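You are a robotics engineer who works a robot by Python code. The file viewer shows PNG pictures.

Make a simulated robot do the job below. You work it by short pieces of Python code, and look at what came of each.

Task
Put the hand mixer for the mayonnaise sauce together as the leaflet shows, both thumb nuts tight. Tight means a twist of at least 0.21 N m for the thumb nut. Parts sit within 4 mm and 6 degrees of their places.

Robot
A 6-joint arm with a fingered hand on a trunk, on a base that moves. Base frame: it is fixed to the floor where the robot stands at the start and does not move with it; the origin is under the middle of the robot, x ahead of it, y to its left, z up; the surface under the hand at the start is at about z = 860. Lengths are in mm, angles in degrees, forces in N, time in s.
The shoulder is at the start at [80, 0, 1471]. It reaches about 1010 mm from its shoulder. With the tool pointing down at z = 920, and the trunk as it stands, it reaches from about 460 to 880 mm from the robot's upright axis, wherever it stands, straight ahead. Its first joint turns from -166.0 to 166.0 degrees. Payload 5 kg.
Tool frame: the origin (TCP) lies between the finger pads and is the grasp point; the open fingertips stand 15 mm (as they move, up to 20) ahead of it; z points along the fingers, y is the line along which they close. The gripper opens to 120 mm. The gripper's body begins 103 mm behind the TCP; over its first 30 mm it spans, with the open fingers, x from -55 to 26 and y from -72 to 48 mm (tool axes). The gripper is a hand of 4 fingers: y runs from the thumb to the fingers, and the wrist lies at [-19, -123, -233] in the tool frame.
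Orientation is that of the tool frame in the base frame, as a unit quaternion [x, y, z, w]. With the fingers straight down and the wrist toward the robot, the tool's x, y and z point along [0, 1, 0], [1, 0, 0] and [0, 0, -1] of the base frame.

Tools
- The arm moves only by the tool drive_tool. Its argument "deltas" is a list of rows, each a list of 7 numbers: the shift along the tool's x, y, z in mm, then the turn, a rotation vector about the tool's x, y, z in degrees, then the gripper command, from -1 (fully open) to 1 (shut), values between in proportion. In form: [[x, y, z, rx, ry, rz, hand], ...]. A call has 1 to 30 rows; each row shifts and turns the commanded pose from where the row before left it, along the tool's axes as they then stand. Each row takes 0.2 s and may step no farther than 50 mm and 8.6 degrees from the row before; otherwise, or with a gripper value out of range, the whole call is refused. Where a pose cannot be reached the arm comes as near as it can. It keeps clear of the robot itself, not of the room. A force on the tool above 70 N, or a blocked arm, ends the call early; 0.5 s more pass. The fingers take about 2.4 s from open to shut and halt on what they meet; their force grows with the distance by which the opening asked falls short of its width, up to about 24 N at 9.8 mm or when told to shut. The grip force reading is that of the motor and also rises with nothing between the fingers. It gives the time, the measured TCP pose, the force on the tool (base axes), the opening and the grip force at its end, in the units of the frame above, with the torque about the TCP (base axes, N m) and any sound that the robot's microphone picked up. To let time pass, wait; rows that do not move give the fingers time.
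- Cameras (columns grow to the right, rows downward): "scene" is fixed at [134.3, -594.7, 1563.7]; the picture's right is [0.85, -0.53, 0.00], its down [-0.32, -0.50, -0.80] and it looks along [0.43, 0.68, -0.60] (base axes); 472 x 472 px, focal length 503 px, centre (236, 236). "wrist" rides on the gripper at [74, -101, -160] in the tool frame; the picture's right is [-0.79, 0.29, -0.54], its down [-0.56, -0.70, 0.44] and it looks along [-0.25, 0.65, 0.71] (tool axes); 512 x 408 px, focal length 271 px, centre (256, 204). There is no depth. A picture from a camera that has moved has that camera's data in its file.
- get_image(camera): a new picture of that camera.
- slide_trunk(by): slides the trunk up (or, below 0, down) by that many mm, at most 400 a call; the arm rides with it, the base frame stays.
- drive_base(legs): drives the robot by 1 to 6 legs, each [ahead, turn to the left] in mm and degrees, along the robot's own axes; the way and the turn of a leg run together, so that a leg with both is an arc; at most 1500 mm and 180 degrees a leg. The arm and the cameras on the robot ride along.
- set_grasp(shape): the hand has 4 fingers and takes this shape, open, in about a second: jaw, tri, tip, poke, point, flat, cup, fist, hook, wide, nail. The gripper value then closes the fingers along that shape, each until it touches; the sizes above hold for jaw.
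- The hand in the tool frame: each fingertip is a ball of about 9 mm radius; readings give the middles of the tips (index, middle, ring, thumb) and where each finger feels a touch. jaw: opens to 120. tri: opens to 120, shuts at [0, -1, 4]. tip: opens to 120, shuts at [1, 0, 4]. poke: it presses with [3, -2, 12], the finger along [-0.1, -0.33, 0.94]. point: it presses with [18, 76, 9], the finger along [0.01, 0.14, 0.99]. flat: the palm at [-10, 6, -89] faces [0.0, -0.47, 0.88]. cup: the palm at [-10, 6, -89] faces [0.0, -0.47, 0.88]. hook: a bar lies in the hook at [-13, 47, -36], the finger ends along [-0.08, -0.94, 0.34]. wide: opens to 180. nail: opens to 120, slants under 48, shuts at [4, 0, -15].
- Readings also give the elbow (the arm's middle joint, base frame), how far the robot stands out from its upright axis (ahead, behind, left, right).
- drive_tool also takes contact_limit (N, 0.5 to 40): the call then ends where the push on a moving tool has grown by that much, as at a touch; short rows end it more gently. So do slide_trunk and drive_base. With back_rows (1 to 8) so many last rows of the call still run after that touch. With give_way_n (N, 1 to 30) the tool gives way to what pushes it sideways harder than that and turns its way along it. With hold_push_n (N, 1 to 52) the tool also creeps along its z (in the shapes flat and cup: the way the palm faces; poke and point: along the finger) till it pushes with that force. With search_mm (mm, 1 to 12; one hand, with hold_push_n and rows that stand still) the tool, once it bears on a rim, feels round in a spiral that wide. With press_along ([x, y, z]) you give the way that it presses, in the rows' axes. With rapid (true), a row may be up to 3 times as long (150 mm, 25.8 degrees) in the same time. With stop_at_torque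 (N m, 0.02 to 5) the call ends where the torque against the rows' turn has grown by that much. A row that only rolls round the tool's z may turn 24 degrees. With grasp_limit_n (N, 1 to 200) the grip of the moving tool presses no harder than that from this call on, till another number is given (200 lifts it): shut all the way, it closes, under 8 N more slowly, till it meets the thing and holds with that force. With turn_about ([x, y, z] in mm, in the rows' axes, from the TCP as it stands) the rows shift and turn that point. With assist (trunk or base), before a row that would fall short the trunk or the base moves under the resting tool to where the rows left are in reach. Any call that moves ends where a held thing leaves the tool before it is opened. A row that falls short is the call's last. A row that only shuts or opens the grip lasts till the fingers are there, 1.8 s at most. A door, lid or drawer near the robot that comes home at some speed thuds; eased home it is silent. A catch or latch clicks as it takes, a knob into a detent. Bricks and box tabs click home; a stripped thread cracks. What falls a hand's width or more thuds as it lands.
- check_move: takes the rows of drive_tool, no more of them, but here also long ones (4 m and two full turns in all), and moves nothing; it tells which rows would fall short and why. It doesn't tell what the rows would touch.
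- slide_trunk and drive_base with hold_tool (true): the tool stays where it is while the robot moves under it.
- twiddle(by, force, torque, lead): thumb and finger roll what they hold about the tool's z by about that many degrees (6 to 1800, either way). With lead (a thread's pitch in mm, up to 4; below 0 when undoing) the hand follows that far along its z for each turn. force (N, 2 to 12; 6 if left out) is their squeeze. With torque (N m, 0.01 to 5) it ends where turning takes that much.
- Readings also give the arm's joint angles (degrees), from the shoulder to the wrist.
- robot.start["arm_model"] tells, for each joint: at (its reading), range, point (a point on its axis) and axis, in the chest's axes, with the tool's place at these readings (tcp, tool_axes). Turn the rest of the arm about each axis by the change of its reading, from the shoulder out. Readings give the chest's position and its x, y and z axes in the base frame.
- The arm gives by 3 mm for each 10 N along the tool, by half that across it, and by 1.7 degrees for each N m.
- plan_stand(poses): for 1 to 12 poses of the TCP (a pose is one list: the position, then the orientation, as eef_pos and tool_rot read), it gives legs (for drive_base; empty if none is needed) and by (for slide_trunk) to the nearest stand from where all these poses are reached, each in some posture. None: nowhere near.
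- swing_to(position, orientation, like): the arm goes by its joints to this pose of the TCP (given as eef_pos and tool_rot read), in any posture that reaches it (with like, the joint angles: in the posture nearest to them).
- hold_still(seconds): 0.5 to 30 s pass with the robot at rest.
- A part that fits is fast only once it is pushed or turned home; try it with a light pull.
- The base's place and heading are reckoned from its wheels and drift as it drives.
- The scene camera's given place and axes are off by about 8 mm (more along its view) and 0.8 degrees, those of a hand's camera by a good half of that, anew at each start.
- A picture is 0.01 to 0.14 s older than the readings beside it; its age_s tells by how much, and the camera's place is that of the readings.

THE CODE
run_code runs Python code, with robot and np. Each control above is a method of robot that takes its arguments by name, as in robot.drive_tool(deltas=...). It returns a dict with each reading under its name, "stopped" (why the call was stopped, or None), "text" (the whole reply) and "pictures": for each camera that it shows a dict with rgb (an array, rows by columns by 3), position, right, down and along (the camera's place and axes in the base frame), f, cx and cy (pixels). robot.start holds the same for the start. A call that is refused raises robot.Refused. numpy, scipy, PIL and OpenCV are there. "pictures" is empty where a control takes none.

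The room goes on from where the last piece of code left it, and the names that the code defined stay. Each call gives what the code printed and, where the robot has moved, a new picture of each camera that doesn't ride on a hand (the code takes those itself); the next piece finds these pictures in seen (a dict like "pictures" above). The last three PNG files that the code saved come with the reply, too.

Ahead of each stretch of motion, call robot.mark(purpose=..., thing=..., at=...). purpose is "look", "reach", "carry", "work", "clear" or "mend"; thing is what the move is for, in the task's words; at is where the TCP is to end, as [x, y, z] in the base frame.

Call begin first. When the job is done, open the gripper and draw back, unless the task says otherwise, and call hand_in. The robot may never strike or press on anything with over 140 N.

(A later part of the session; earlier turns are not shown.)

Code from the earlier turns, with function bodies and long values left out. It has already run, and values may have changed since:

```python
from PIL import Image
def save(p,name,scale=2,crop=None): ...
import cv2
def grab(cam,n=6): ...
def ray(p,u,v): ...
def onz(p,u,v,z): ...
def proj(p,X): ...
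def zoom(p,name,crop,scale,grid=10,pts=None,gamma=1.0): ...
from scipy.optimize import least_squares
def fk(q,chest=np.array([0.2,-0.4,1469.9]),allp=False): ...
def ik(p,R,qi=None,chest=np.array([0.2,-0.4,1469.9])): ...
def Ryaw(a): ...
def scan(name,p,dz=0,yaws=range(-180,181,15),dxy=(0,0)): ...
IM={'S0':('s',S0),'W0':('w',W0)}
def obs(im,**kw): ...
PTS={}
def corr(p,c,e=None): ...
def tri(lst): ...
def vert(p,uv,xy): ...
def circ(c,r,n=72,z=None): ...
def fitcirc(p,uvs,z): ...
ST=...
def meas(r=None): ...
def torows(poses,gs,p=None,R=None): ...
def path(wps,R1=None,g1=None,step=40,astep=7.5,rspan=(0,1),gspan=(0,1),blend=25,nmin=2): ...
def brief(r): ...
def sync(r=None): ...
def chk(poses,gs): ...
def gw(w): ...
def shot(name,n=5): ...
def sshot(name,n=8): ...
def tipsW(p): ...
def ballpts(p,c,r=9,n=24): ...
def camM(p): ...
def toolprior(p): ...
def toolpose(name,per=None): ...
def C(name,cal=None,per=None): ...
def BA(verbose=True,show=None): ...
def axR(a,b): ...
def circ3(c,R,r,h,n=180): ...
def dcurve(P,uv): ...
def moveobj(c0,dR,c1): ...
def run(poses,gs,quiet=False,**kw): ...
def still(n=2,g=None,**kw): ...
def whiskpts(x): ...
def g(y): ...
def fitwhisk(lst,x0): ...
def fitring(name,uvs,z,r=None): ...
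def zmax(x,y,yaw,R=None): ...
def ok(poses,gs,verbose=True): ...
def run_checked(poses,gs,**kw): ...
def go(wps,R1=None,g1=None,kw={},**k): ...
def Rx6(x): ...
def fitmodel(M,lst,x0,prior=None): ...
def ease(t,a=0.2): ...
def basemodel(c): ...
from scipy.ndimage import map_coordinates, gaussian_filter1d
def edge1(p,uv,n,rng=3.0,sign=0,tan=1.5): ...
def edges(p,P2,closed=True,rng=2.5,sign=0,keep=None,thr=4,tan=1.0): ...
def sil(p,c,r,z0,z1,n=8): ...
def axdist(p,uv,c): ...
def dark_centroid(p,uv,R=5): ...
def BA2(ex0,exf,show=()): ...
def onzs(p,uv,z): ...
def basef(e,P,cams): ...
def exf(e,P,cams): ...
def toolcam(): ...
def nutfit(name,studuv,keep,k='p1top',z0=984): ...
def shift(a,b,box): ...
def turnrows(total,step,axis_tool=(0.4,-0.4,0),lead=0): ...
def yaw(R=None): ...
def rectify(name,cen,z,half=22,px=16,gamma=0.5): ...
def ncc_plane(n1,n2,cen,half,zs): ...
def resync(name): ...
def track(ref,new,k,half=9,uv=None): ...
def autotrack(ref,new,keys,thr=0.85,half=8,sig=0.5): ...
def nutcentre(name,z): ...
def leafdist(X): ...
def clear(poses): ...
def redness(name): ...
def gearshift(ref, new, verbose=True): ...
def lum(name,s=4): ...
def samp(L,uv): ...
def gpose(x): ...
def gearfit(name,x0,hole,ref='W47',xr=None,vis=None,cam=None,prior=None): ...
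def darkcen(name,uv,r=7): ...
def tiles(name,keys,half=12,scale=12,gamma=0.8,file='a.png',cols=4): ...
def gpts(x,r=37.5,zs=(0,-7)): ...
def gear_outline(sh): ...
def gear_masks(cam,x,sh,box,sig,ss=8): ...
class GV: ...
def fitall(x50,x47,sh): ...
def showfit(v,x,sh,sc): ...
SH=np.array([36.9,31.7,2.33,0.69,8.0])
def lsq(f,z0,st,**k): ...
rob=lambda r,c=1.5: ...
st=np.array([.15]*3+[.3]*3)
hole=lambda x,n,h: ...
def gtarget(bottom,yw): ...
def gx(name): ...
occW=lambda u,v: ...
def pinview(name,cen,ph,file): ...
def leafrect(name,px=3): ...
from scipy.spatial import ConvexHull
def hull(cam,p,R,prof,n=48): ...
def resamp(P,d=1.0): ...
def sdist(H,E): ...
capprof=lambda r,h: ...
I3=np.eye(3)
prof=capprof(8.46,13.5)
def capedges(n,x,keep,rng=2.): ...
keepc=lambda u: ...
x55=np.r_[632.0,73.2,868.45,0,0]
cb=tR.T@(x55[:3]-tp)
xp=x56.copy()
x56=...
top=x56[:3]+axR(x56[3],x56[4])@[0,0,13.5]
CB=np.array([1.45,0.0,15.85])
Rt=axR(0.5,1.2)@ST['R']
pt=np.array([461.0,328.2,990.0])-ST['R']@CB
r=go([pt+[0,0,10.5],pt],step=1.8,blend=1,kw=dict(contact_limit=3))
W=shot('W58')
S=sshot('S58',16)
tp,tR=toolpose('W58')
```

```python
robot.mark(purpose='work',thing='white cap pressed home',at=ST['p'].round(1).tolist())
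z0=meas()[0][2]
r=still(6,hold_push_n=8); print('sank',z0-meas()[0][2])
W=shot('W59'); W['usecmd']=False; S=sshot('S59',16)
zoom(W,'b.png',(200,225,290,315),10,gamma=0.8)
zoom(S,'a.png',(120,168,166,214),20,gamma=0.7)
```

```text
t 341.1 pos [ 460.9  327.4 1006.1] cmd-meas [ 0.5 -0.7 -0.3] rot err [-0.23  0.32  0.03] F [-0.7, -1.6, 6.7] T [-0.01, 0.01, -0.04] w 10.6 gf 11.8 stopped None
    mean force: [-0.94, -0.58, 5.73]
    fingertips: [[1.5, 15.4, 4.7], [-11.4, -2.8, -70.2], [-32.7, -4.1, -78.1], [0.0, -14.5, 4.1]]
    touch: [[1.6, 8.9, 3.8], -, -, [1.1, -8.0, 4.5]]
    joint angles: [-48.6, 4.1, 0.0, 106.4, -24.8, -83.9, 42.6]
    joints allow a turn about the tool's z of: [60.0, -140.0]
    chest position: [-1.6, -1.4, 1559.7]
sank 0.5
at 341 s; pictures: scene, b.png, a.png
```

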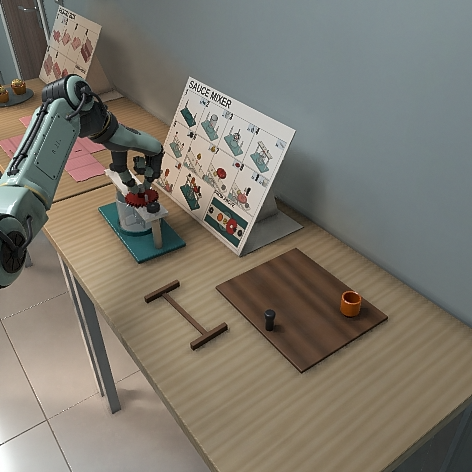

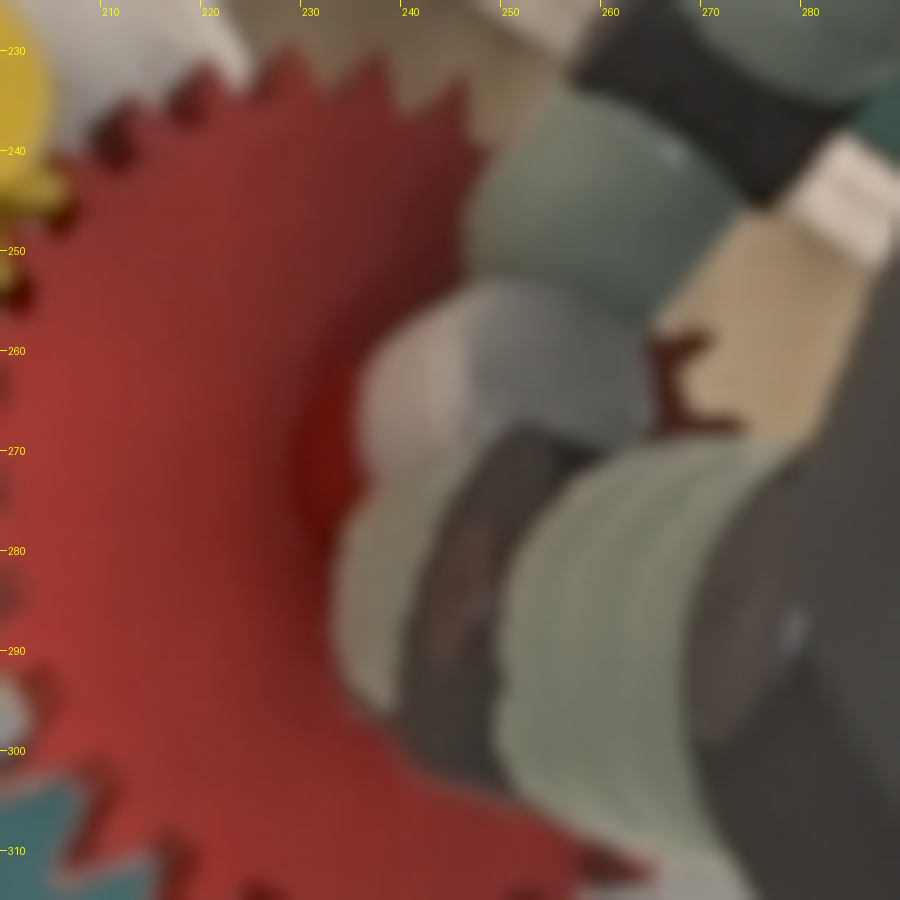

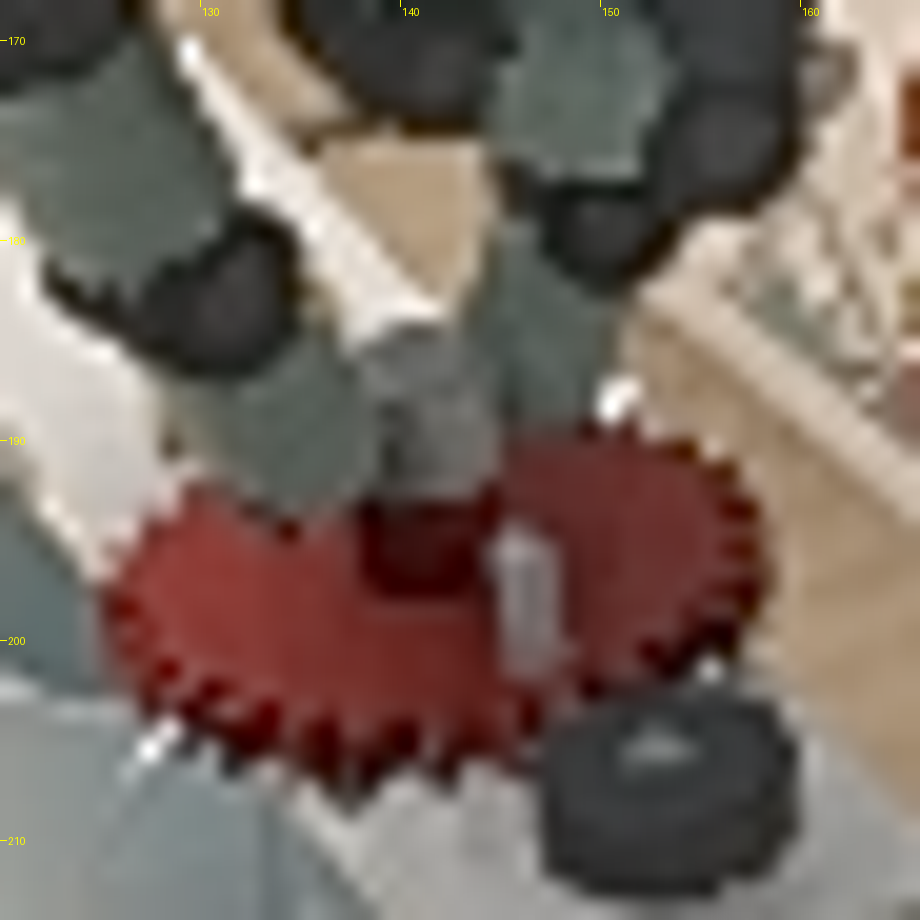

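```python
def revmask(cam,p,R,prof,box,sig,ss=8,n=40):
    t=np.linspace(0,2*np.pi,n,endpoint=False); u0,v0,u1,v1=box
    m=np.zeros(((v1-v0)*ss,(u1-u0)*ss),np.uint8)
    rings=[np.round(((proj(cam,p+np.c_[r*np.cos(t),r*np.sin(t),np.full(n,z)]@R.T)-[u0,v0])*ss-.5)*16).astype(np.int32) for r,z in prof]
    for a,b in zip(rings[:-1],rings[1:]): cv2.fillConvexPoly(m,cv2.convexHull(np.vstack([a,b])),255,cv2.LINE_8,4)
    return m
def revcontour(cam,p,R,prof,d=0.8):
    U=proj(cam,np.array([p+R@[0,0,prof[0][1]],p+R@[0,0,prof[-1][1]]])); box=(int(U[:,0].min()-40),int(U[:,1].min()-40),int(U[:,0].max()+40),int(U[:,1].max()+40))
    m=revmask(cam,p,R,prof,box,0); c=max(cv2.findContours(m,cv2.RETR_EXTERNAL,cv2.CHAIN_APPROX_NONE)[0],key=len)[:,0].astype(float)
    c=gaussian_filter1d(c,4,axis=0,mode='wrap'); return resamp((c+.5)/8+box[:2],d)
def revdist(cam,p,R,prof,E,n=40):
    t=np.linspace(0,2*np.pi,n,endpoint=False)
    rings=[proj(cam,p+np.c_[r*np.cos(t),r*np.sin(t),np.full(n,z)]@R.T) for r,z in prof]; D=[]
    for a,b in zip(rings[:-1],rings[1:]):
        U=np.vstack([a,b]); D.append(sdist(U[ConvexHull(U).vertices],E))
    return np.min(D,0)
hprof=lambda s:[(s[0],0),(s[0],s[1]),(s[2],s[3]),(s[2],s[4]),(s[5],s[6])]
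s0=np.array([7,25,9.5,30,36,7.5,38.5]); hb=np.array([527.4,-68.7,868.2])
names=['W47','W33','W7','W56']; EH={}
for it in range(2):
    for n in names: EH[n]=edges(C(n),revcontour(C(n),hb,I3,hprof(s0)),rng=2,thr=2,tan=.7)
    r=least_squares(lambda x:np.concatenate([revdist(C(n),x[:3],I3,hprof(x[3:]),E) for n,E in EH.items()]+[[(x[2]-868.2)*3]]),np.r_[hb,s0],loss='soft_l1',f_scale=.3,diff_step=None); hb,s0=r.x[:3],r.x[3:]
    print(r.x.round(2),np.abs(r.fun).mean())
T=[]
for n in names:
    u=proj(C(n),hb+[0,0,20]).round().astype(int); zoom(IM[n][1],'t.jpg',(u[0]-32,u[1]-24,u[0]+32,u[1]+24),9,gamma=0.6,pts=revcontour(C(n),hb,I3,hprof(s0),2.5)); T.append(np.array(Image.open('t.jpg')))
Image.fromarray(np.vstack([np.hstack(T[:2]),np.hstack(T[2:])])).save('a.png')
```

```text
[527.37 -68.85 867.39   7.4   23.01   9.92  36.6   39.04   7.53  41.33] 0.2740472281788522
[527.4  -68.91 867.41   7.47  23.15   9.95  36.6   39.31   8.11  40.92] 0.26255963087020623
at 341 s; pictures: a.png
```

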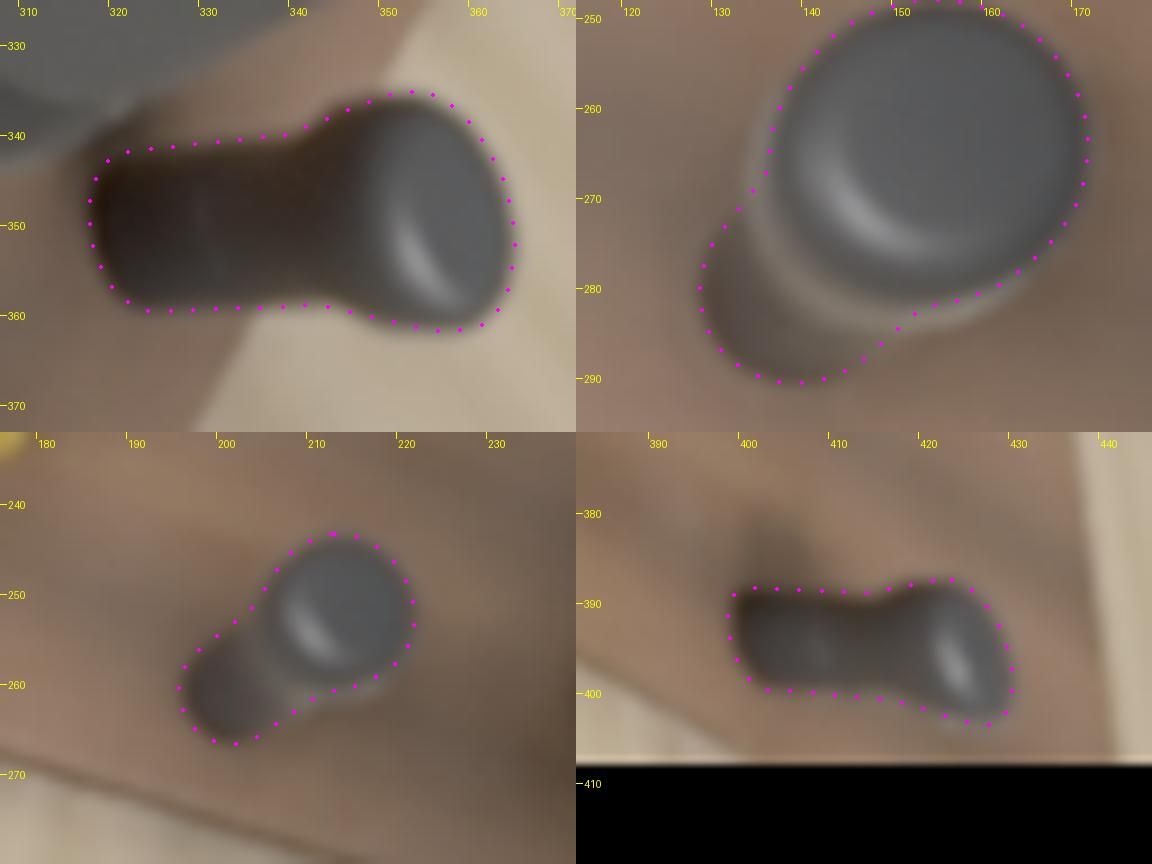

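```python
robot.mark(purpose='clear',thing='white cap',at=[461,327,1048])
sync(); r=still(1,gw(32)); sync(r)
Rh=Ryaw(12)
tg=np.r_[hb[:2],0]-Rh@np.array([1.0,-0.3,0]); tg[2]=940
ps,gs=path([[ST['p'][0],ST['p'][1],1052],[505,190,1040],[tg[0]-3,tg[1]+22,975],tg],Rh,gw(36),rspan=(0.15,0.8),blend=28,step=38)
print(len(ps),clear(ps))
robot.mark(purpose='reach',thing='crank handle',at=[float(tg[0]),float(tg[1]),906.5])
r=run_checked(ps,gs)
W=shot('W60'); W['usecmd']=False; S=sshot('S60',16)
keys=['hand','fun','tr1','tr3','tr4','lfBR']
pts=proj(C('W60'),np.array([PTS[k] for k in keys])); print(dict(zip(keys,pts.round(1).tolist())))
zoom(W,'w.png',(0,0,512,408),2,grid=50,gamma=0.7,pts=pts)
zoom(W,'b.png',(195,230,285,320),10,gamma=0.6,pts=revcontour(C('W60'),hb,I3,hprof(s0),2.5))
zoom(S,'a.png',(108,158,183,218),14,gamma=0.8)
```

```text
t 343.6 pos [ 461.5  326.5 1005.7] cmd-meas [-0.6  0.9  0.4] rot err [ 0.17 -0.32  0.08] F [0.2, 0.2, 0.6] T [-0.01, -0.01, -0.04] w 30.1 gf 0.0 stopped None
    mean force: [-0.1, -0.32, 0.46]
    fingertips: [[-0.2, 25.0, 4.8], [-10.9, -5.0, -55.7], [-33.4, -8.0, -66.7], [0.1, -26.9, 3.9]]
    joint angles: [-48.6, 4.3, 0.0, 106.5, -24.7, -84.3, 42.4]
    joints allow a turn about the tool's z of: [60.0, -140.0]
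    chest position: [0.5, 0.2, 1559.1]
    heard: snap
16 [322. 380. 119. 156. 309. 302. 174. 180. 151.]
t 347.2 pos [529.3 -68.9 936. ] cmd-meas [-1.4 -0.9  4. ] rot err [-0.23 -0.11 -0.18] F [0.1, 0.7, -0.3] T [-0.01, -0.02, 0.03] w 32.4 gf 0.2 stopped None
    fingertips: [[1.1, 26.4, 5.2], [-10.9, -5.0, -55.7], [-33.4, -8.0, -66.7], [0.1, -26.9, 3.9]]
    joint angles: [19.1, -3.9, 0.0, 103.4, 19.8, -68.0, -33.5]
    joints allow a turn about the tool's z of: [130.0, -100.0]
    chest position: [0.5, -0.1, 1559.1]
{'hand': [237.3, 275.2], 'fun': [334.2, 210.4], 'tr1': [51.3, 177.3], 'tr3': [344.0, 223.0], 'tr4': [296.9, 377.1], 'lfBR': [98.9, 91.3]}
at 347 s; pictures: scene, w.png, b.png, a.png
```

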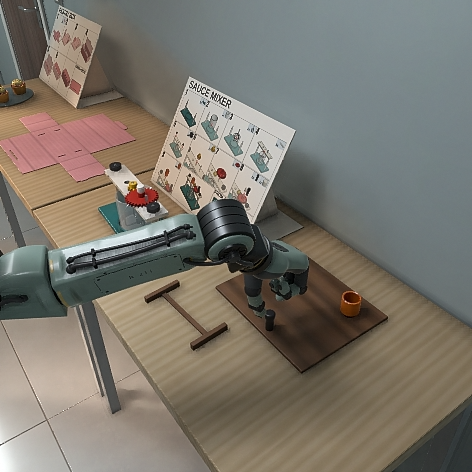

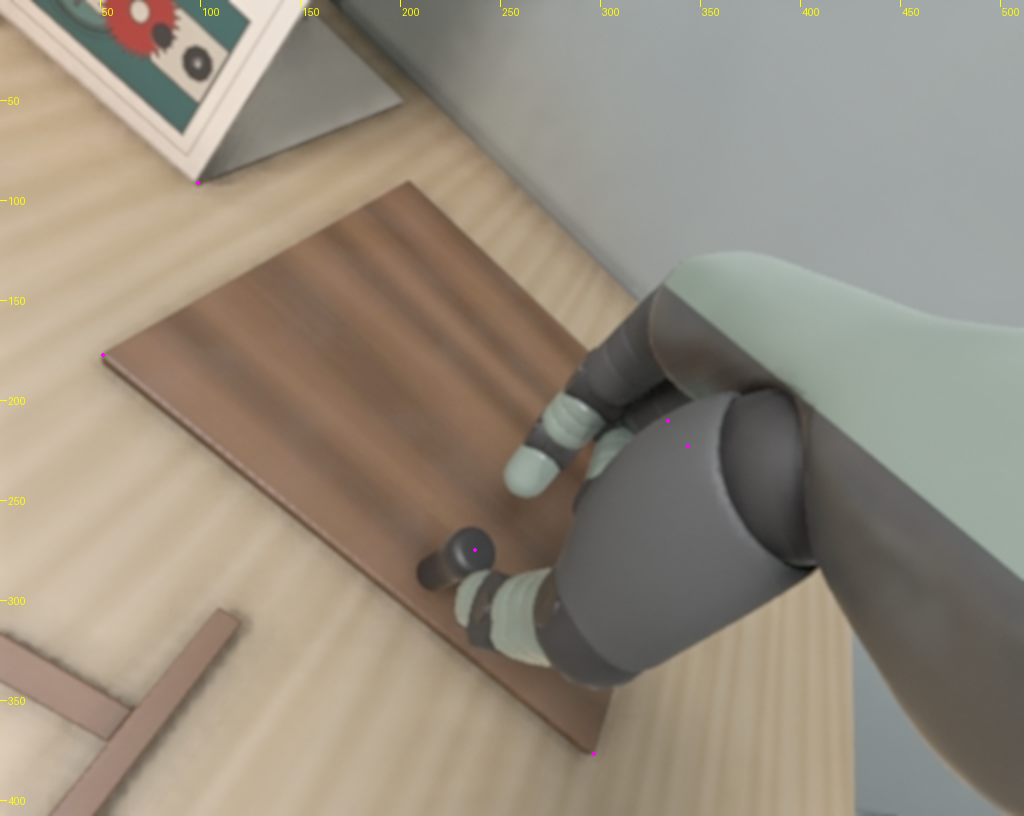

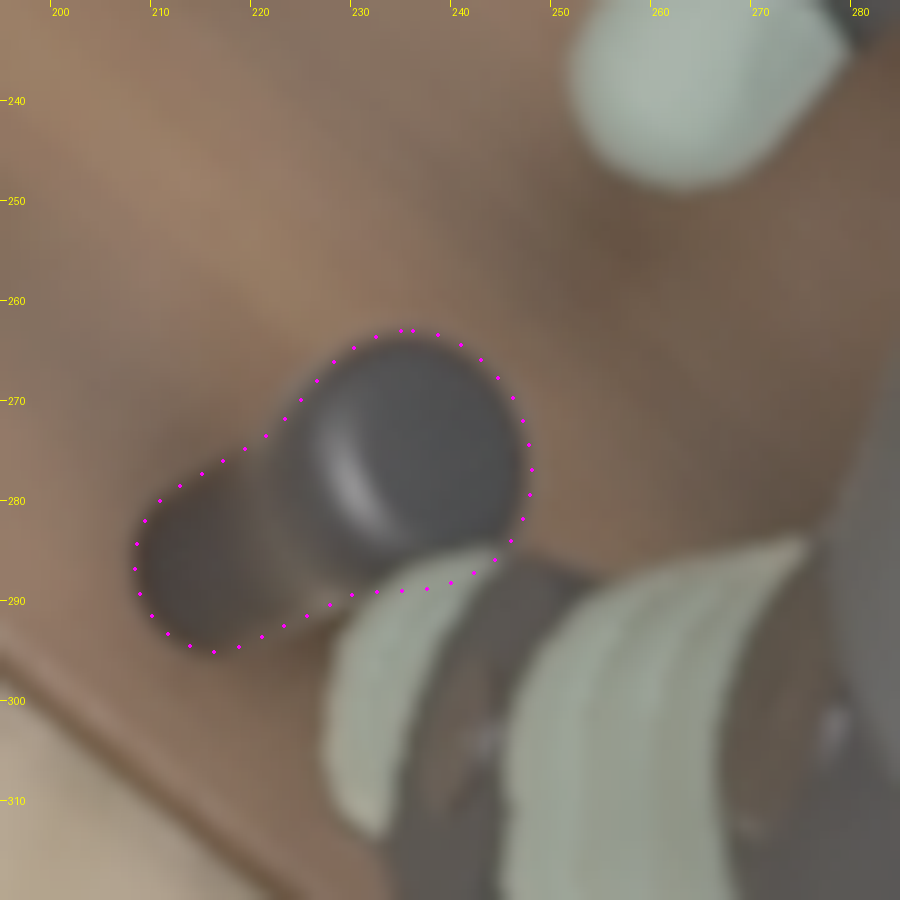

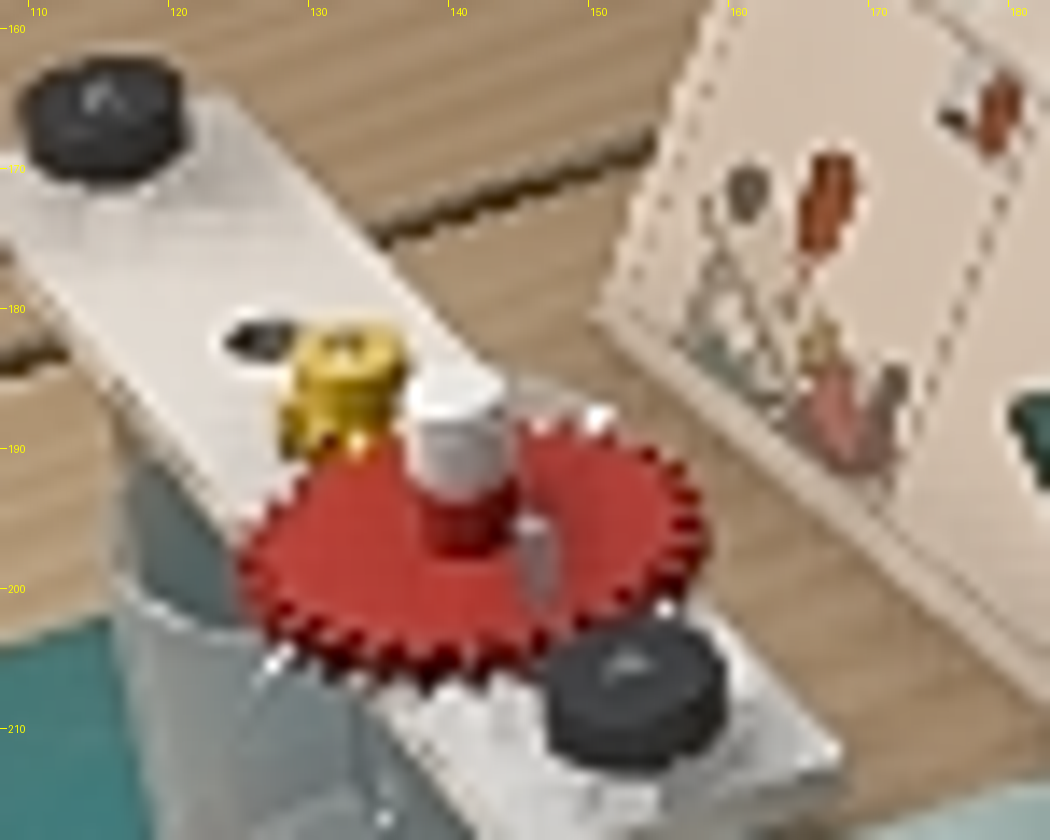

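```python
tiles('W60',['hand','tr1','tr4','lfBR'],file='c.png')
c=C('W60'); E=edges(c,revcontour(c,hb,I3,hprof(s0)),rng=2,thr=2,tan=.7,keep=lambda u:(u[0]>235 and u[1]<283) or (u[0]<=235 and u[1]<266) or u[0]<217)
r=least_squares(lambda a:revdist(c,np.r_[a,hb[2]],I3,hprof(s0),E),hb[:2],loss='soft_l1',f_scale=.3); print(r.x,hb,np.abs(r.fun).mean())
sync(); print(ST['p'],yaw())
tg=np.r_[r.x,0]-Rh@np.array([1.0,-0.3,0]); tg[2]=906.5
r=go([[tg[0],tg[1],925],tg],Rh,step=12,blend=5)
r=still(2,1.0,grasp_limit_n=12)
W=shot('W61'); W['usecmd']=False
zoom(W,'b.png',(205,225,295,315),10,gamma=0.6)
```

```text
[526.96768928 -68.69136747] [527.40322734 -68.91164695 867.41383036] 0.09269899215310617
[529.3 -68.9 936. ] 12.17932494290762
t 348.2 pos [527.7 -69.8 906. ] cmd-meas [-0.2  0.2  0.5] rot err [0.13 0.34 0.3 ] F [0.4, -0.4, 1.0] T [-0.03, 0.03, 0.0] w 32.4 gf 0.0 stopped None
    fingertips: [[1.1, 26.4, 5.2], [-10.9, -5.0, -55.7], [-33.4, -8.0, -66.7], [0.1, -26.9, 3.9]]
    joint angles: [19.1, -4.5, 0.0, 98.9, 20.3, -62.7, -35.1]
    joints allow a turn about the tool's z of: [150.0, -130.0]
    chest position: [0.4, 0.1, 1559.1]
t 349.9 pos [527.6 -69.8 906. ] cmd-meas [-0.1  0.2  0.5] rot err [0.13 0.34 0.3 ] F [0.3, -0.4, 0.0] T [0.01, -0.01, 0.0] w 14.4 gf 11.5 stopped None
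    mean force: [0.01, -0.16, 0.01]
    fingertips: [[3.8, 16.6, 5.2], [-11.2, -4.5, -65.2], [-33.1, -7.3, -74.3], [-0.2, -16.8, 2.6]]
    touch: [[2.1, 11.3, 4.2], -, -, [0.9, -10.4, 3.4]]
    joint angles: [19.1, -4.6, 0.0, 99.0, 20.3, -62.7, -35.1]
    joints allow a turn about the tool's z of: [150.0, -130.0]
    chest position: [0.6, 0.0, 1559.1]
at 350 s; pictures: scene, c.png, b.png
```

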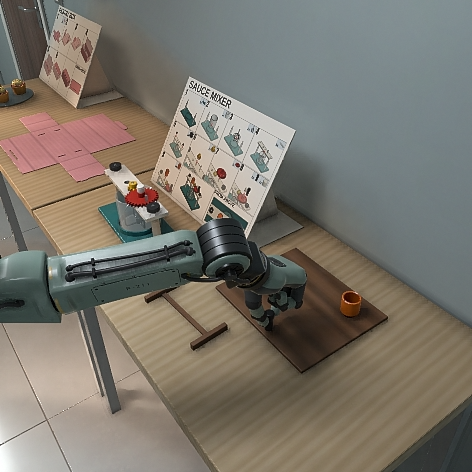

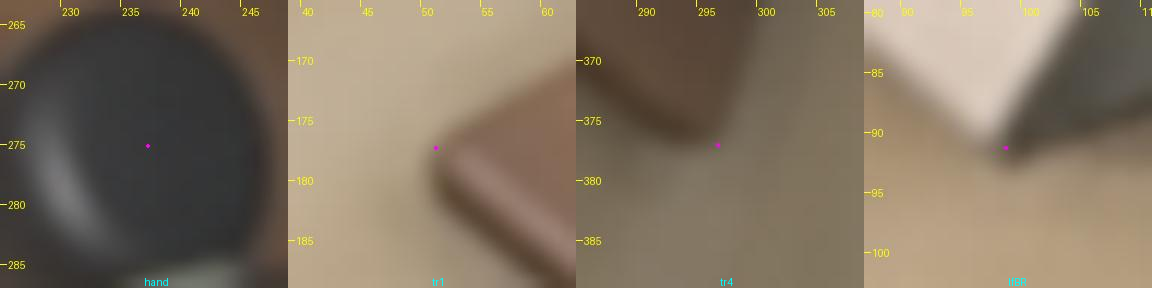

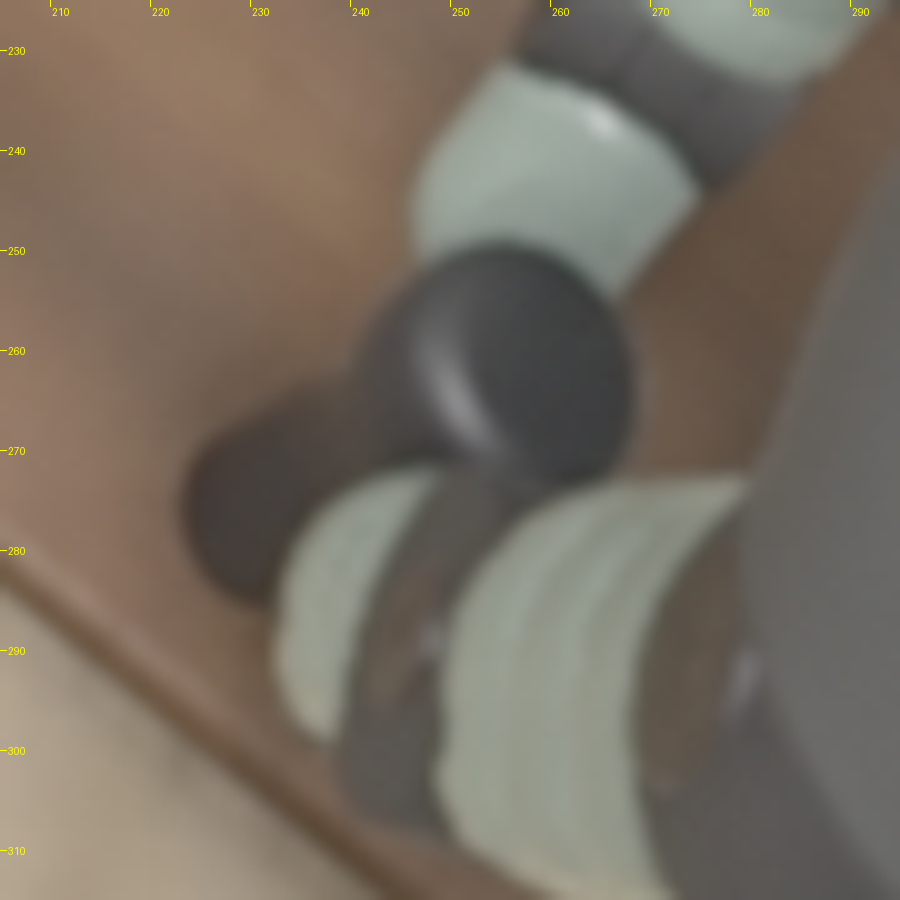

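```python
robot.mark(purpose='carry',thing='crank handle onto the crank pin',at=[461.,301.,1017.])
p0=ST['p']
ps,gs=path([[p0[0],p0[1],960],[500,150,1052],[476,270,1054],[469,296,1049]],Ryaw(14),step=34,blend=35)
print(len(ps),clear(ps))
r=run_checked(ps,gs)
W=shot('W62'); W['usecmd']=False; S=sshot('S62',16)
PTS['cpin']=np.array([460.9,301.7,993.5]); PTS['capt']=np.array([461,328.2,1003.5])
keys=['cpin','capt','pint','fh','p1top','p2top','pinkC','pinkD','lfBL']
pts=proj(C('W62'),np.array([PTS[k] for k in keys])); print(dict(zip(keys,pts.round(1).tolist())))
zoom(W,'w.png',(0,0,512,408),2,grid=50,gamma=0.8,pts=pts)
zoom(W,'b.png',(175,220,285,320),9,gamma=0.7,pts=pts)
zoom(S,'a.png',(118,158,178,218),16,gamma=0.7)
```

```text
17 [313. 393. 130. 168. 322. 312. 185. 193. 164.]
t 353.7 pos [ 468.2  296.7 1047.6] cmd-meas [ 0.8 -0.7  1.4] rot err [ 0.07  0.09 -0.06] F [0.0, 0.4, -0.5] T [0.01, -0.03, -0.01] w 13.7 gf 11.7 stopped None
    fingertips: [[3.5, 15.9, 4.8], [-10.9, -1.7, -68.5], [-32.6, -4.6, -77.6], [0.5, -17.6, 3.5]]
    touch: [[1.7, 10.3, 5.3], -, -, [1.6, -9.5, 3.5]]
    joint angles: [-42.2, 1.7, 0.0, 116.4, -16.6, -84.7, 24.7]
    joints allow a turn about the tool's z of: [60.0, -110.0]
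    chest position: [0.5, 0.1, 1559.1]
{'cpin': [214.9, 283.7], 'capt': [197.0, 258.2], 'pint': [149.6, 222.7], 'fh': [111.0, 198.2], 'p1top': [49.0, 126.6], 'p2top': [238.9, 312.8], 'pinkC': [-46.1, 58.3], 'pinkD': [-0.6, -33.6], 'lfBL': [89.1, 112.8]}
at 354 s; pictures: scene, w.png, b.png, a.png
```

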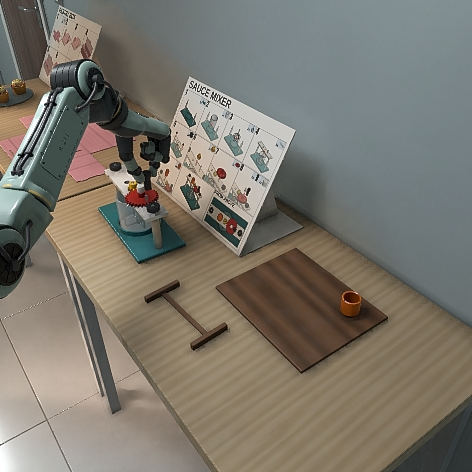

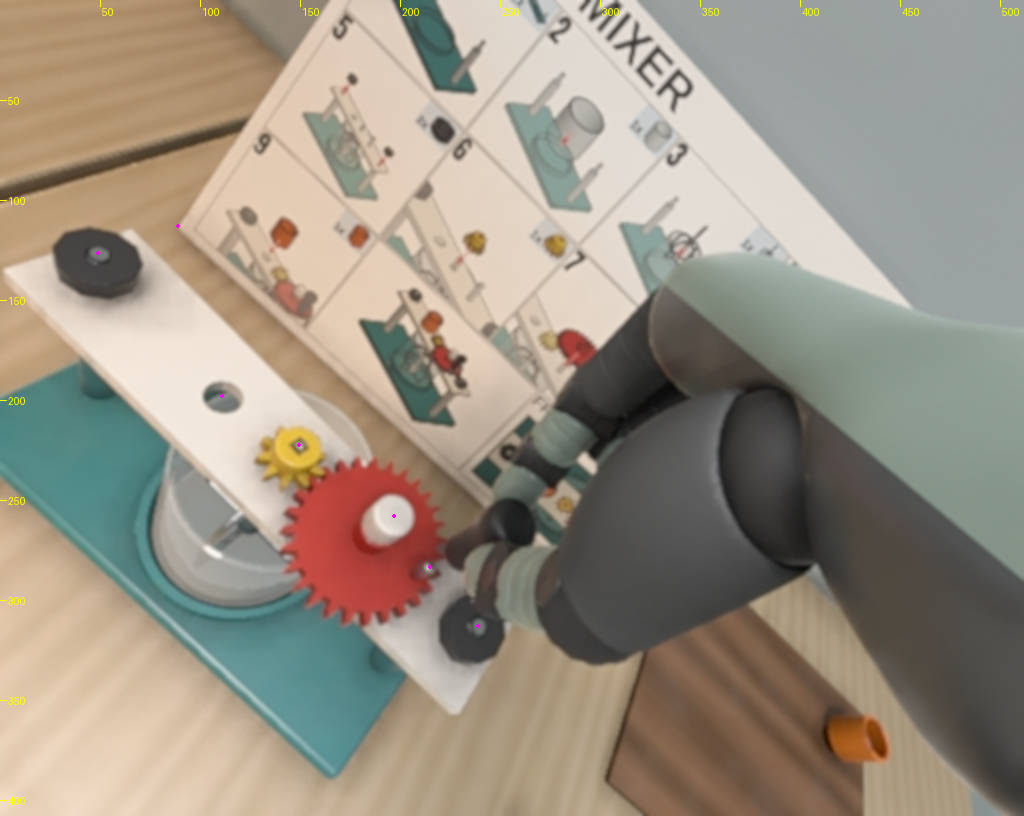

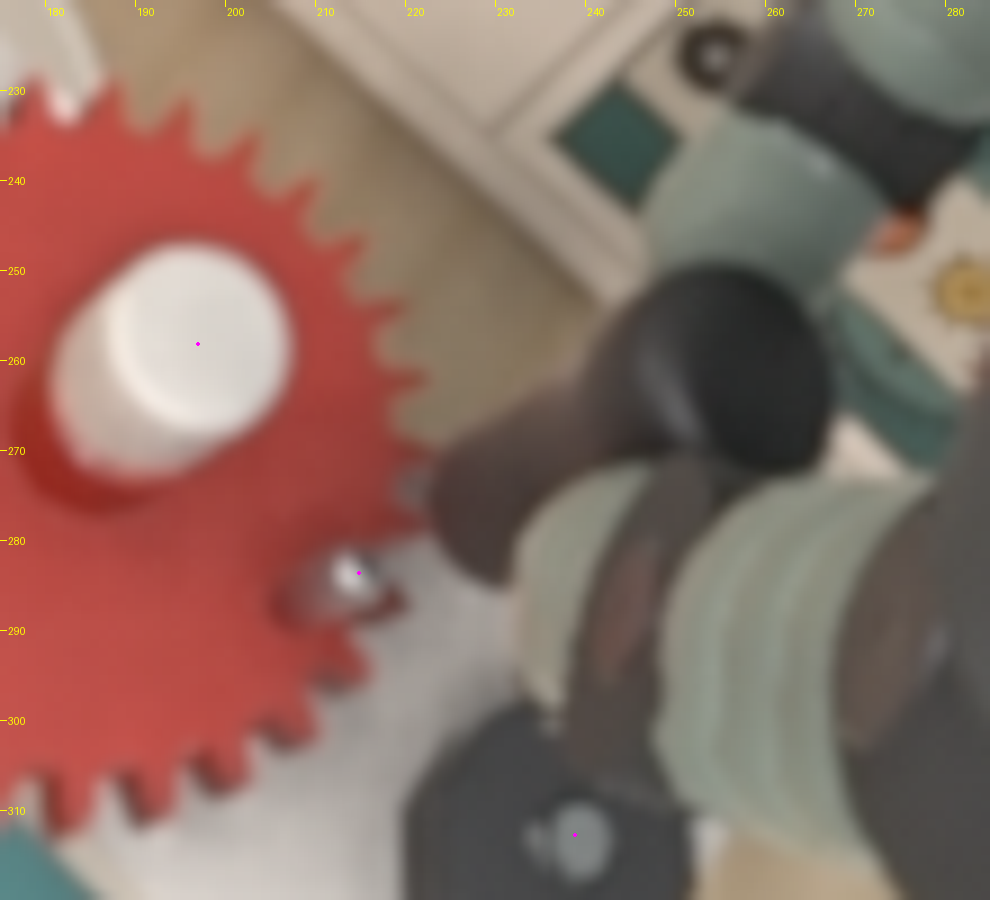

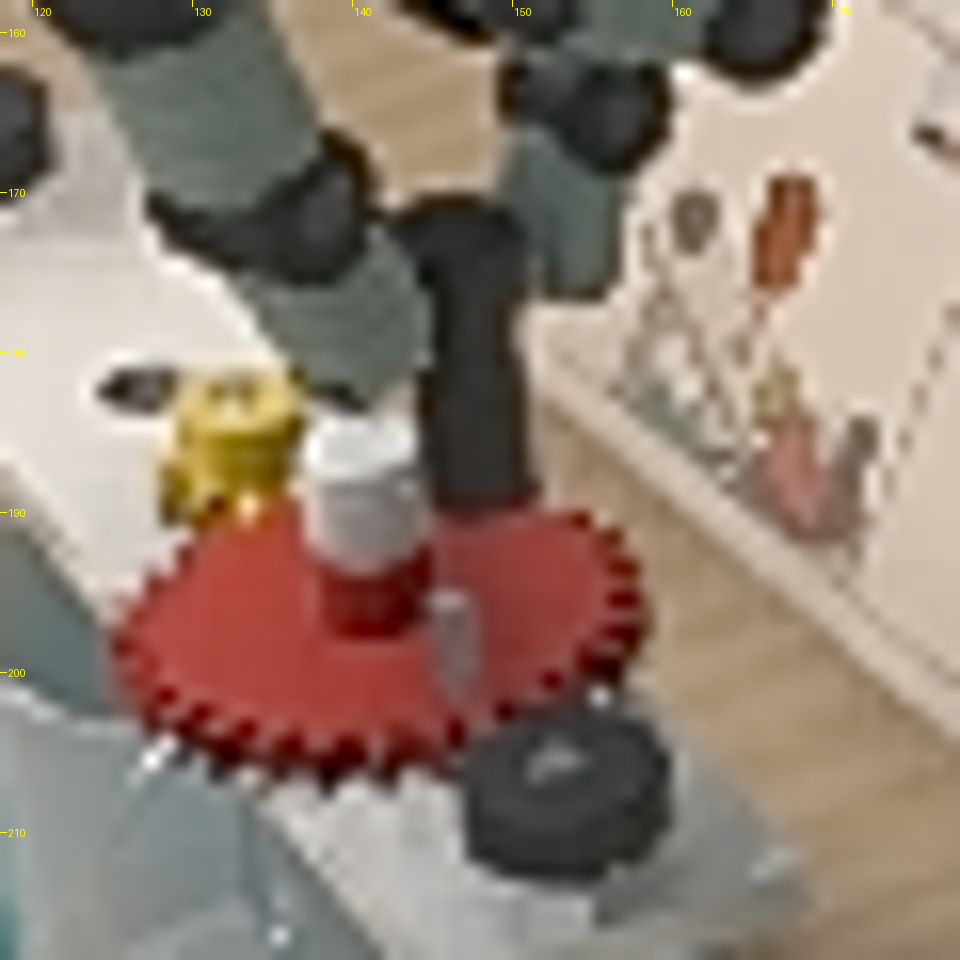

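```python
obs('W62',p2top=(239.7,313.4))
autotrack('W56','W62',['fh','p1top','pint','lfBL'],thr=0.85)
BA(show=['ax','fh','pint']); tp,tR=toolpose('W62'); print(tp,meas()[0])
# gear in place
xg0=np.array([461,328.2,978.3,0,0,270.])
v62=GV('W62',xg0,(132,220,230,322),lambda u,v:((u<168)&(v<247))|((u>204)&(v>268)&(v<293))|((u>218)&(v>292)),2.2,14,0.8)
v56=GV('W56',xg0,(158,232,255,342),lambda u,v:((u<186)&(v<268))|((u>232)&(v>262)&(v<302)),2.2,14,0.8)
xg=lsq(lambda x:np.r_[rob(v62.res(x,SH)),rob(v56.res(x,SH))],xg0,st)
xg2=lsq(lambda x:np.r_[rob(v62.res(x,SH)),(x[2]-xg[2])/.01,x[3:5]/.01],xg0,st)
p,R=gpose(xg); pin=p+R@[26,0,15]; print('pin',pin, 'by ray',onz(C('W62'),215.0,283.8,pin[2]),np.linalg.norm((PTS['gpin']-PTS['ghub'])[:2]))
hp=[(7.5,0),(7.5,26),(10,31),(10,38),(8.3,40.3)]
def hfit(n,x0,keep,sn=None,skeep=None):
    x=x0.copy()
    for it in range(2):
        E=edges(C(n),revcontour(C(n),x[:3],axR(x[3],x[4]),hp),rng=2,thr=2,tan=.7,keep=keep)
        if sn: Es=edges(C(sn),revcontour(C(sn),x[:3],axR(x[3],x[4]),hp,.6),rng=1.2,thr=4,tan=.5,keep=skeep)
        def f(a):
            r=[revdist(C(n),a[:3],axR(a[3],a[4]),hp,E)/.3,[(a[2]-x0[2])/.15]]
            if sn: r.append(revdist(C(sn),a[:3],axR(a[3],a[4]),hp,Es)/.3)
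            return np.concatenate(r)
        r=least_squares(f,x,loss='soft_l1'); x=r.x
    print(n,x.round(2),np.abs(r.fun).mean().round(2),np.sqrt(np.diag(np.linalg.inv(r.jac.T@r.jac))).round(2)); return x
hk=lambda u:(u[0]<229) or (u[0]<238 and u[1]<268) or (u[0]>248 and u[1]<268)
x61=hfit('W61',np.r_[527,-68.7,867.6,0,0],hk); t1,R1=toolpose('W61'); HB=R1.T@(x61[:3]-t1); print(HB)
x0=np.r_[tp+tR@HB,0,0]
x62=hfit('W62',x0,hk); print(tR.T@(x62[:3]-tp))
x62s=hfit('W62',x0,hk,'S62',lambda u:(u[1]>179 and u[0]>149.5 and u[1]<188) or (u[1]<171.5) or (u[0]<145.5 and 182<u[1]<187)); print(tR.T@(x62s[:3]-tp))
zoom(IM['W62'][1],'b.png',(200,240,275,300),14,gamma=0.6,pts=np.vstack([revcontour(C('W62'),x62[:3],axR(*x62[3:]),hp,2.5),revcontour(C('W62'),pin-[0,0,15],I3,[(3,0),(3,14),(2,15)],2)]))
zoom(S,'a.png',(132,164,166,208),22,gamma=0.7,pts=np.vstack([revcontour(C('S62'),x62[:3],axR(*x62[3:]),hp,1.2),revcontour(C('S62'),pin-[0,0,15],I3,[(3,0),(3,14),(2,15)],1)]))
```

```text
fh [111.7 198.5] 0.94 [0.6 0.3] | p1top [ 49.4 126.5] 0.98 [0.4 0.1] | pint [149.8 223. ] 0.97 [0.4 0.2] | lfBL [ 89.1 112.8] 0.99 [ 0.  -0.3] | 
cal s [-0.51 -5.44 -3.59 -0.02 -0.4   1.28] w [ 0.32 -2.58  3.9  -0.12 -0.33  0.1 ] sd w [0.38 0.36 0.43 0.06 0.06 0.05]
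ax [461.  328.2 999.1] [0.3 0.3 0.7]
fh [462.2 416.3 970.6] [0.5 0.4 0.8]
pint [461.8 376.4 988.8] [0.7 0.3 1.3]
rms 0.44 big []
tobs [ 0.3  0.9 -0.7 -0.1 -0.3  0.6  0.1 -0.1  0.3  0.1 -0.2 -0.2  0.1 -0.7]
[ 467.98321337  296.77560039 1047.10549965] [ 468.2  296.7 1047.6]
[461.07 328.2  977.28  -0.78   1.22 271.08] rms 1.97 sd [0.02 0.01 0.05 0.06 0.07 0.02]
[461.19 328.34 977.27  -0.01   0.   271.27] rms 1.94 sd [0.01 0.01 0.01 0.01 0.01 0.02]
pin [461.88546005 302.41493323 992.61903808] by ray [461.23216212 301.95714727 992.61903808] 26.31699500933288
W61 [526.31 -68.35 867.6    0.5    3.01] 0.33 [0.11 0.07 0.15 0.16 0.21]
[ 1.74473083 -0.43893367 38.25019333]
W62 [ 467.2   298.34 1008.83   -0.28    2.3 ] 0.53 [0.12 0.07 0.15 0.17 0.22]
[ 1.76067019 -0.40928796 38.2772369 ]
W62 [ 466.88  298.47 1009.5    -0.4     1.93] 0.7 [0.12 0.08 0.22 0.18 0.24]
[ 1.96635748 -0.68542318 37.60473405]
at 354 s; pictures: b.png, a.png
```

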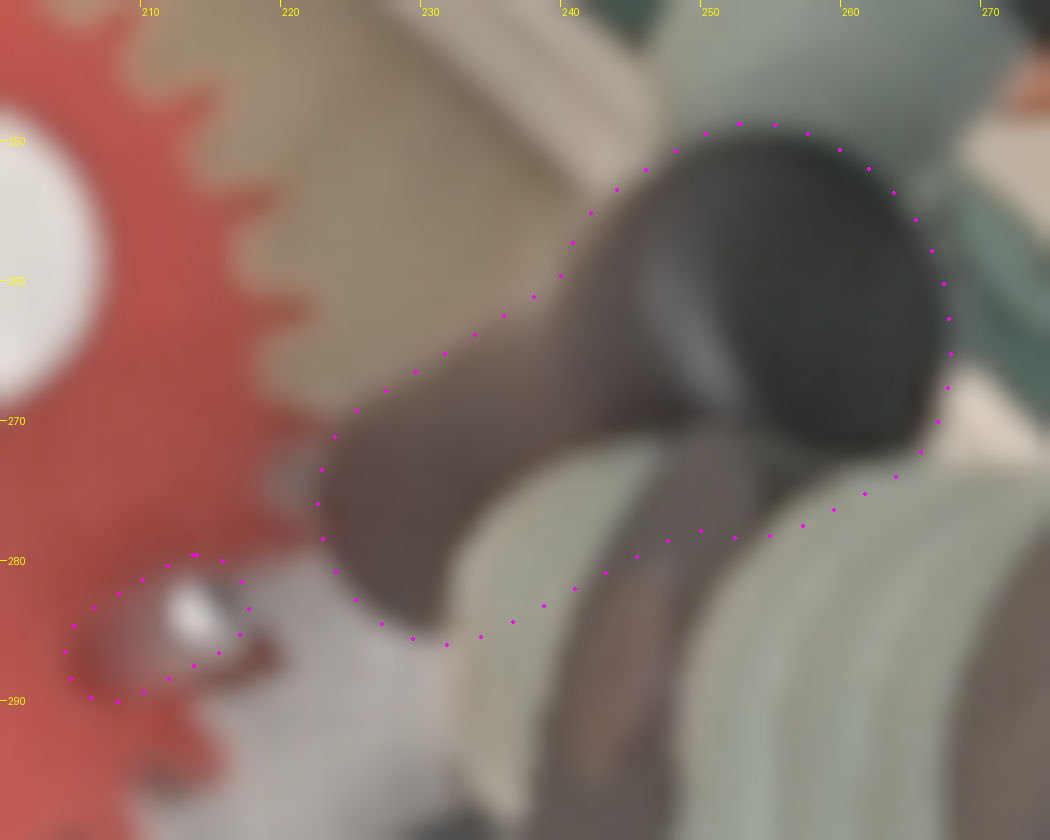

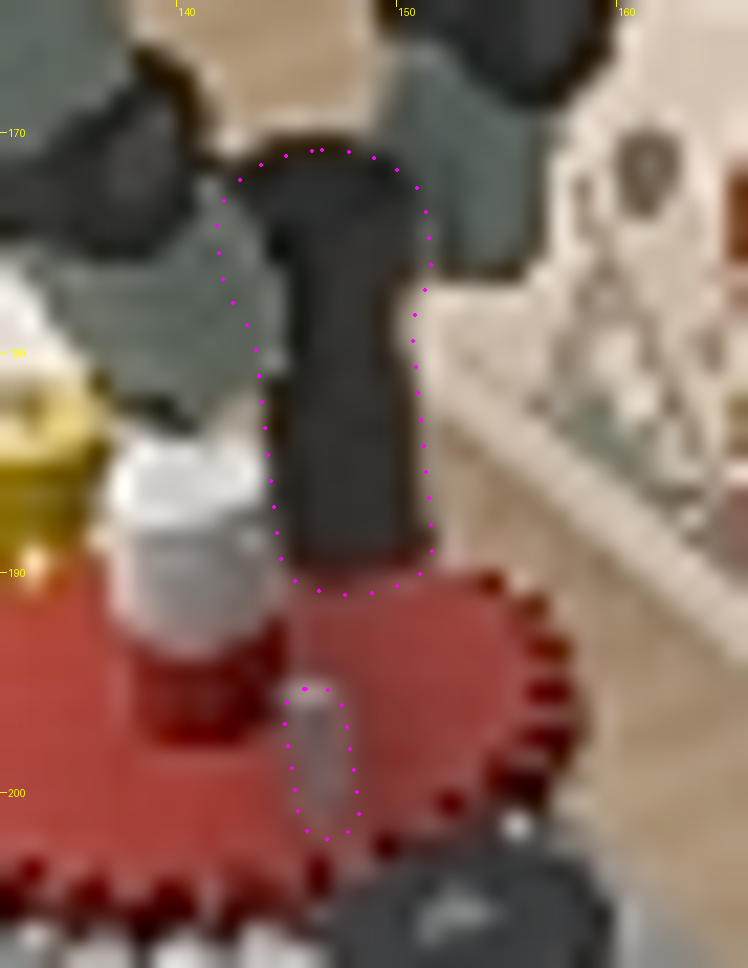

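```python
x60=hfit('W60',np.r_[527,-68.7,867.6,0,0],lambda u:(u[0]<216) or (u[0]<220 and u[1]<280) or (u[0]>228 and u[1]<280))
hp=[(7.3,0),(7.3,20),(6.8,26),(9.8,31),(9.8,37.5),(8.0,40.0)]
x60=hfit('W60',np.r_[527,-68.7,868.2,0,0],lambda u:(u[0]<216) or (u[0]<220 and u[1]<280) or (u[0]>228 and u[1]<280))
x61=hfit('W61',np.r_[527,-68.7,868.2,0,0],hk); HB=R1.T@(x61[:3]-t1); print(HB)
x62=hfit('W62',np.r_[tp+tR@HB,0,0],hk); print(tR.T@(x62[:3]-tp))
x62s=hfit('W62',np.r_[tp+tR@HB,0,0],hk,'S62',lambda u:(u[1]>179 and u[0]>149.5 and u[1]<188) or (u[1]<171.5) or (u[0]<145.5 and 182<u[1]<187)); print(tR.T@(x62s[:3]-tp))
# pin from its outline
pp=[(2.9,0),(2.9,14),(1.9,15)]
for zz in (977.3,978.3):
    x=np.array([461.6,302.2])
    E=edges(C('W62'),revcontour(C('W62'),np.r_[x,zz],I3,pp,.6),rng=1.5,thr=1.5,tan=.5,keep=lambda u:u[0]<215)
    r=least_squares(lambda a:revdist(C('W62'),np.r_[a,zz],I3,pp,E),x,loss='soft_l1',f_scale=.3); print(zz,r.x,np.abs(r.fun).mean())
```

```text
W60 [526.88 -68.61 867.62   0.71   1.34] 0.3 [0.11 0.08 0.15 0.18 0.2 ]
W60 [526.38 -68.27 868.23   1.21   2.55] 0.47 [0.11 0.08 0.16 0.19 0.21]
W61 [525.76 -67.95 868.22   1.08   4.29] 0.42 [0.12 0.07 0.15 0.18 0.23]
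[ 2.24590977 -0.89251667 37.62161667]
W62 [ 466.62  298.71 1009.48    0.25    3.57] 0.49 [0.11 0.07 0.15 0.18 0.22]
[ 2.26265175 -0.88525095 37.62484598]
W62 [ 466.54  298.75 1009.67    0.17    3.47] 0.65 [0.11 0.07 0.18 0.18 0.23]
[ 2.31707479 -0.94571323 37.43398349]
977.3 [461.81513399 302.13143957] 0.14600884132448588
978.3 [461.35045763 302.31651518] 0.1313533698544561
at 354 s; pictures: none, as the robot has not moved
```

```python
resync('W62'); HB=ST['R'].T@(np.array([467.2,298.3,1009.2])-ST['p'])
Rt=axR(-1,1).T@ST['R']
pt=np.array([461.6,302.2,996.5])-Rt@HB
r=go([pt+[0,0,5],pt],Rt,step=8,blend=4)
W=shot('W63'); W['usecmd']=False; S=sshot('S63',16)
obs('W62',capt=(197.2,257.8))
autotrack('W62','W63',['fh','p1top','pint','lfBL','capt','p2top'],thr=0.85)
BA(show=['capt']); tp,tR=toolpose('W63'); print(tp,meas()[0],tp+tR@HB)
zoom(W,'b.png',(200,240,275,300),14,gamma=0.6,pts=revcontour(C('W63'),np.array([461.6,302.2,977.8]),I3,pp,2))
zoom(S,'a.png',(132,164,166,208),22,gamma=0.7)
```

```text
t 354.8 pos [ 462.4  298.8 1033.6] cmd-meas [-0.7  1.2  0.8] rot err [ 0.08 -0.1  -0.04] F [0.1, 0.4, -0.8] T [-0.01, 0.01, 0.03] w 13.7 gf 12.1 stopped None
    fingertips: [[3.5, 15.9, 4.8], [-10.9, -1.7, -68.5], [-32.6, -4.6, -77.6], [0.5, -17.6, 3.5]]
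    touch: [[2.3, 9.9, 5.5], -, -, [2.4, -10.5, 4.1]]
    joint angles: [-43.2, -0.1, 0.0, 115.6, -17.4, -81.2, 26.7]
    joints allow a turn about the tool's z of: [60.0, -120.0]
    chest position: [0.7, 0.1, 1559.1]
fh [122.1 192.5] 0.99 [1.  0.1] | p1top [ 59.3 118.9] 0.99 [ 1.1 -0.1] | pint [161.8 216.3] 0.98 [ 1.2 -0. ] | lfBL [ 94.5 111.4] 0.99 [0.2 0. ] | capt [210.9 250.8] 0.97 [ 1.1 -0.2] | p2top [262.3 310.4] 0.36 [9.4 1.6] | 
cal s [-0.49 -5.47 -3.57 -0.02 -0.4   1.28] w [ 0.32 -2.59  3.9  -0.12 -0.33  0.1 ] sd w [0.38 0.36 0.43 0.06 0.06 0.05]
capt [ 459.7  329.  1006.6] [4.4 0.8 7.9]
rms 0.43 big []
tobs [ 0.3  0.9 -0.7 -0.1 -0.3  0.6  0.1 -0.1  0.3  0.1 -0.2 -0.2  0.1 -0.7]
[ 462.06568958  299.44448109 1033.83184393] [ 462.4  298.8 1033.6] [461.89999832 301.55776546 995.9468773 ]
at 355 s; pictures: scene, b.png, a.png
```

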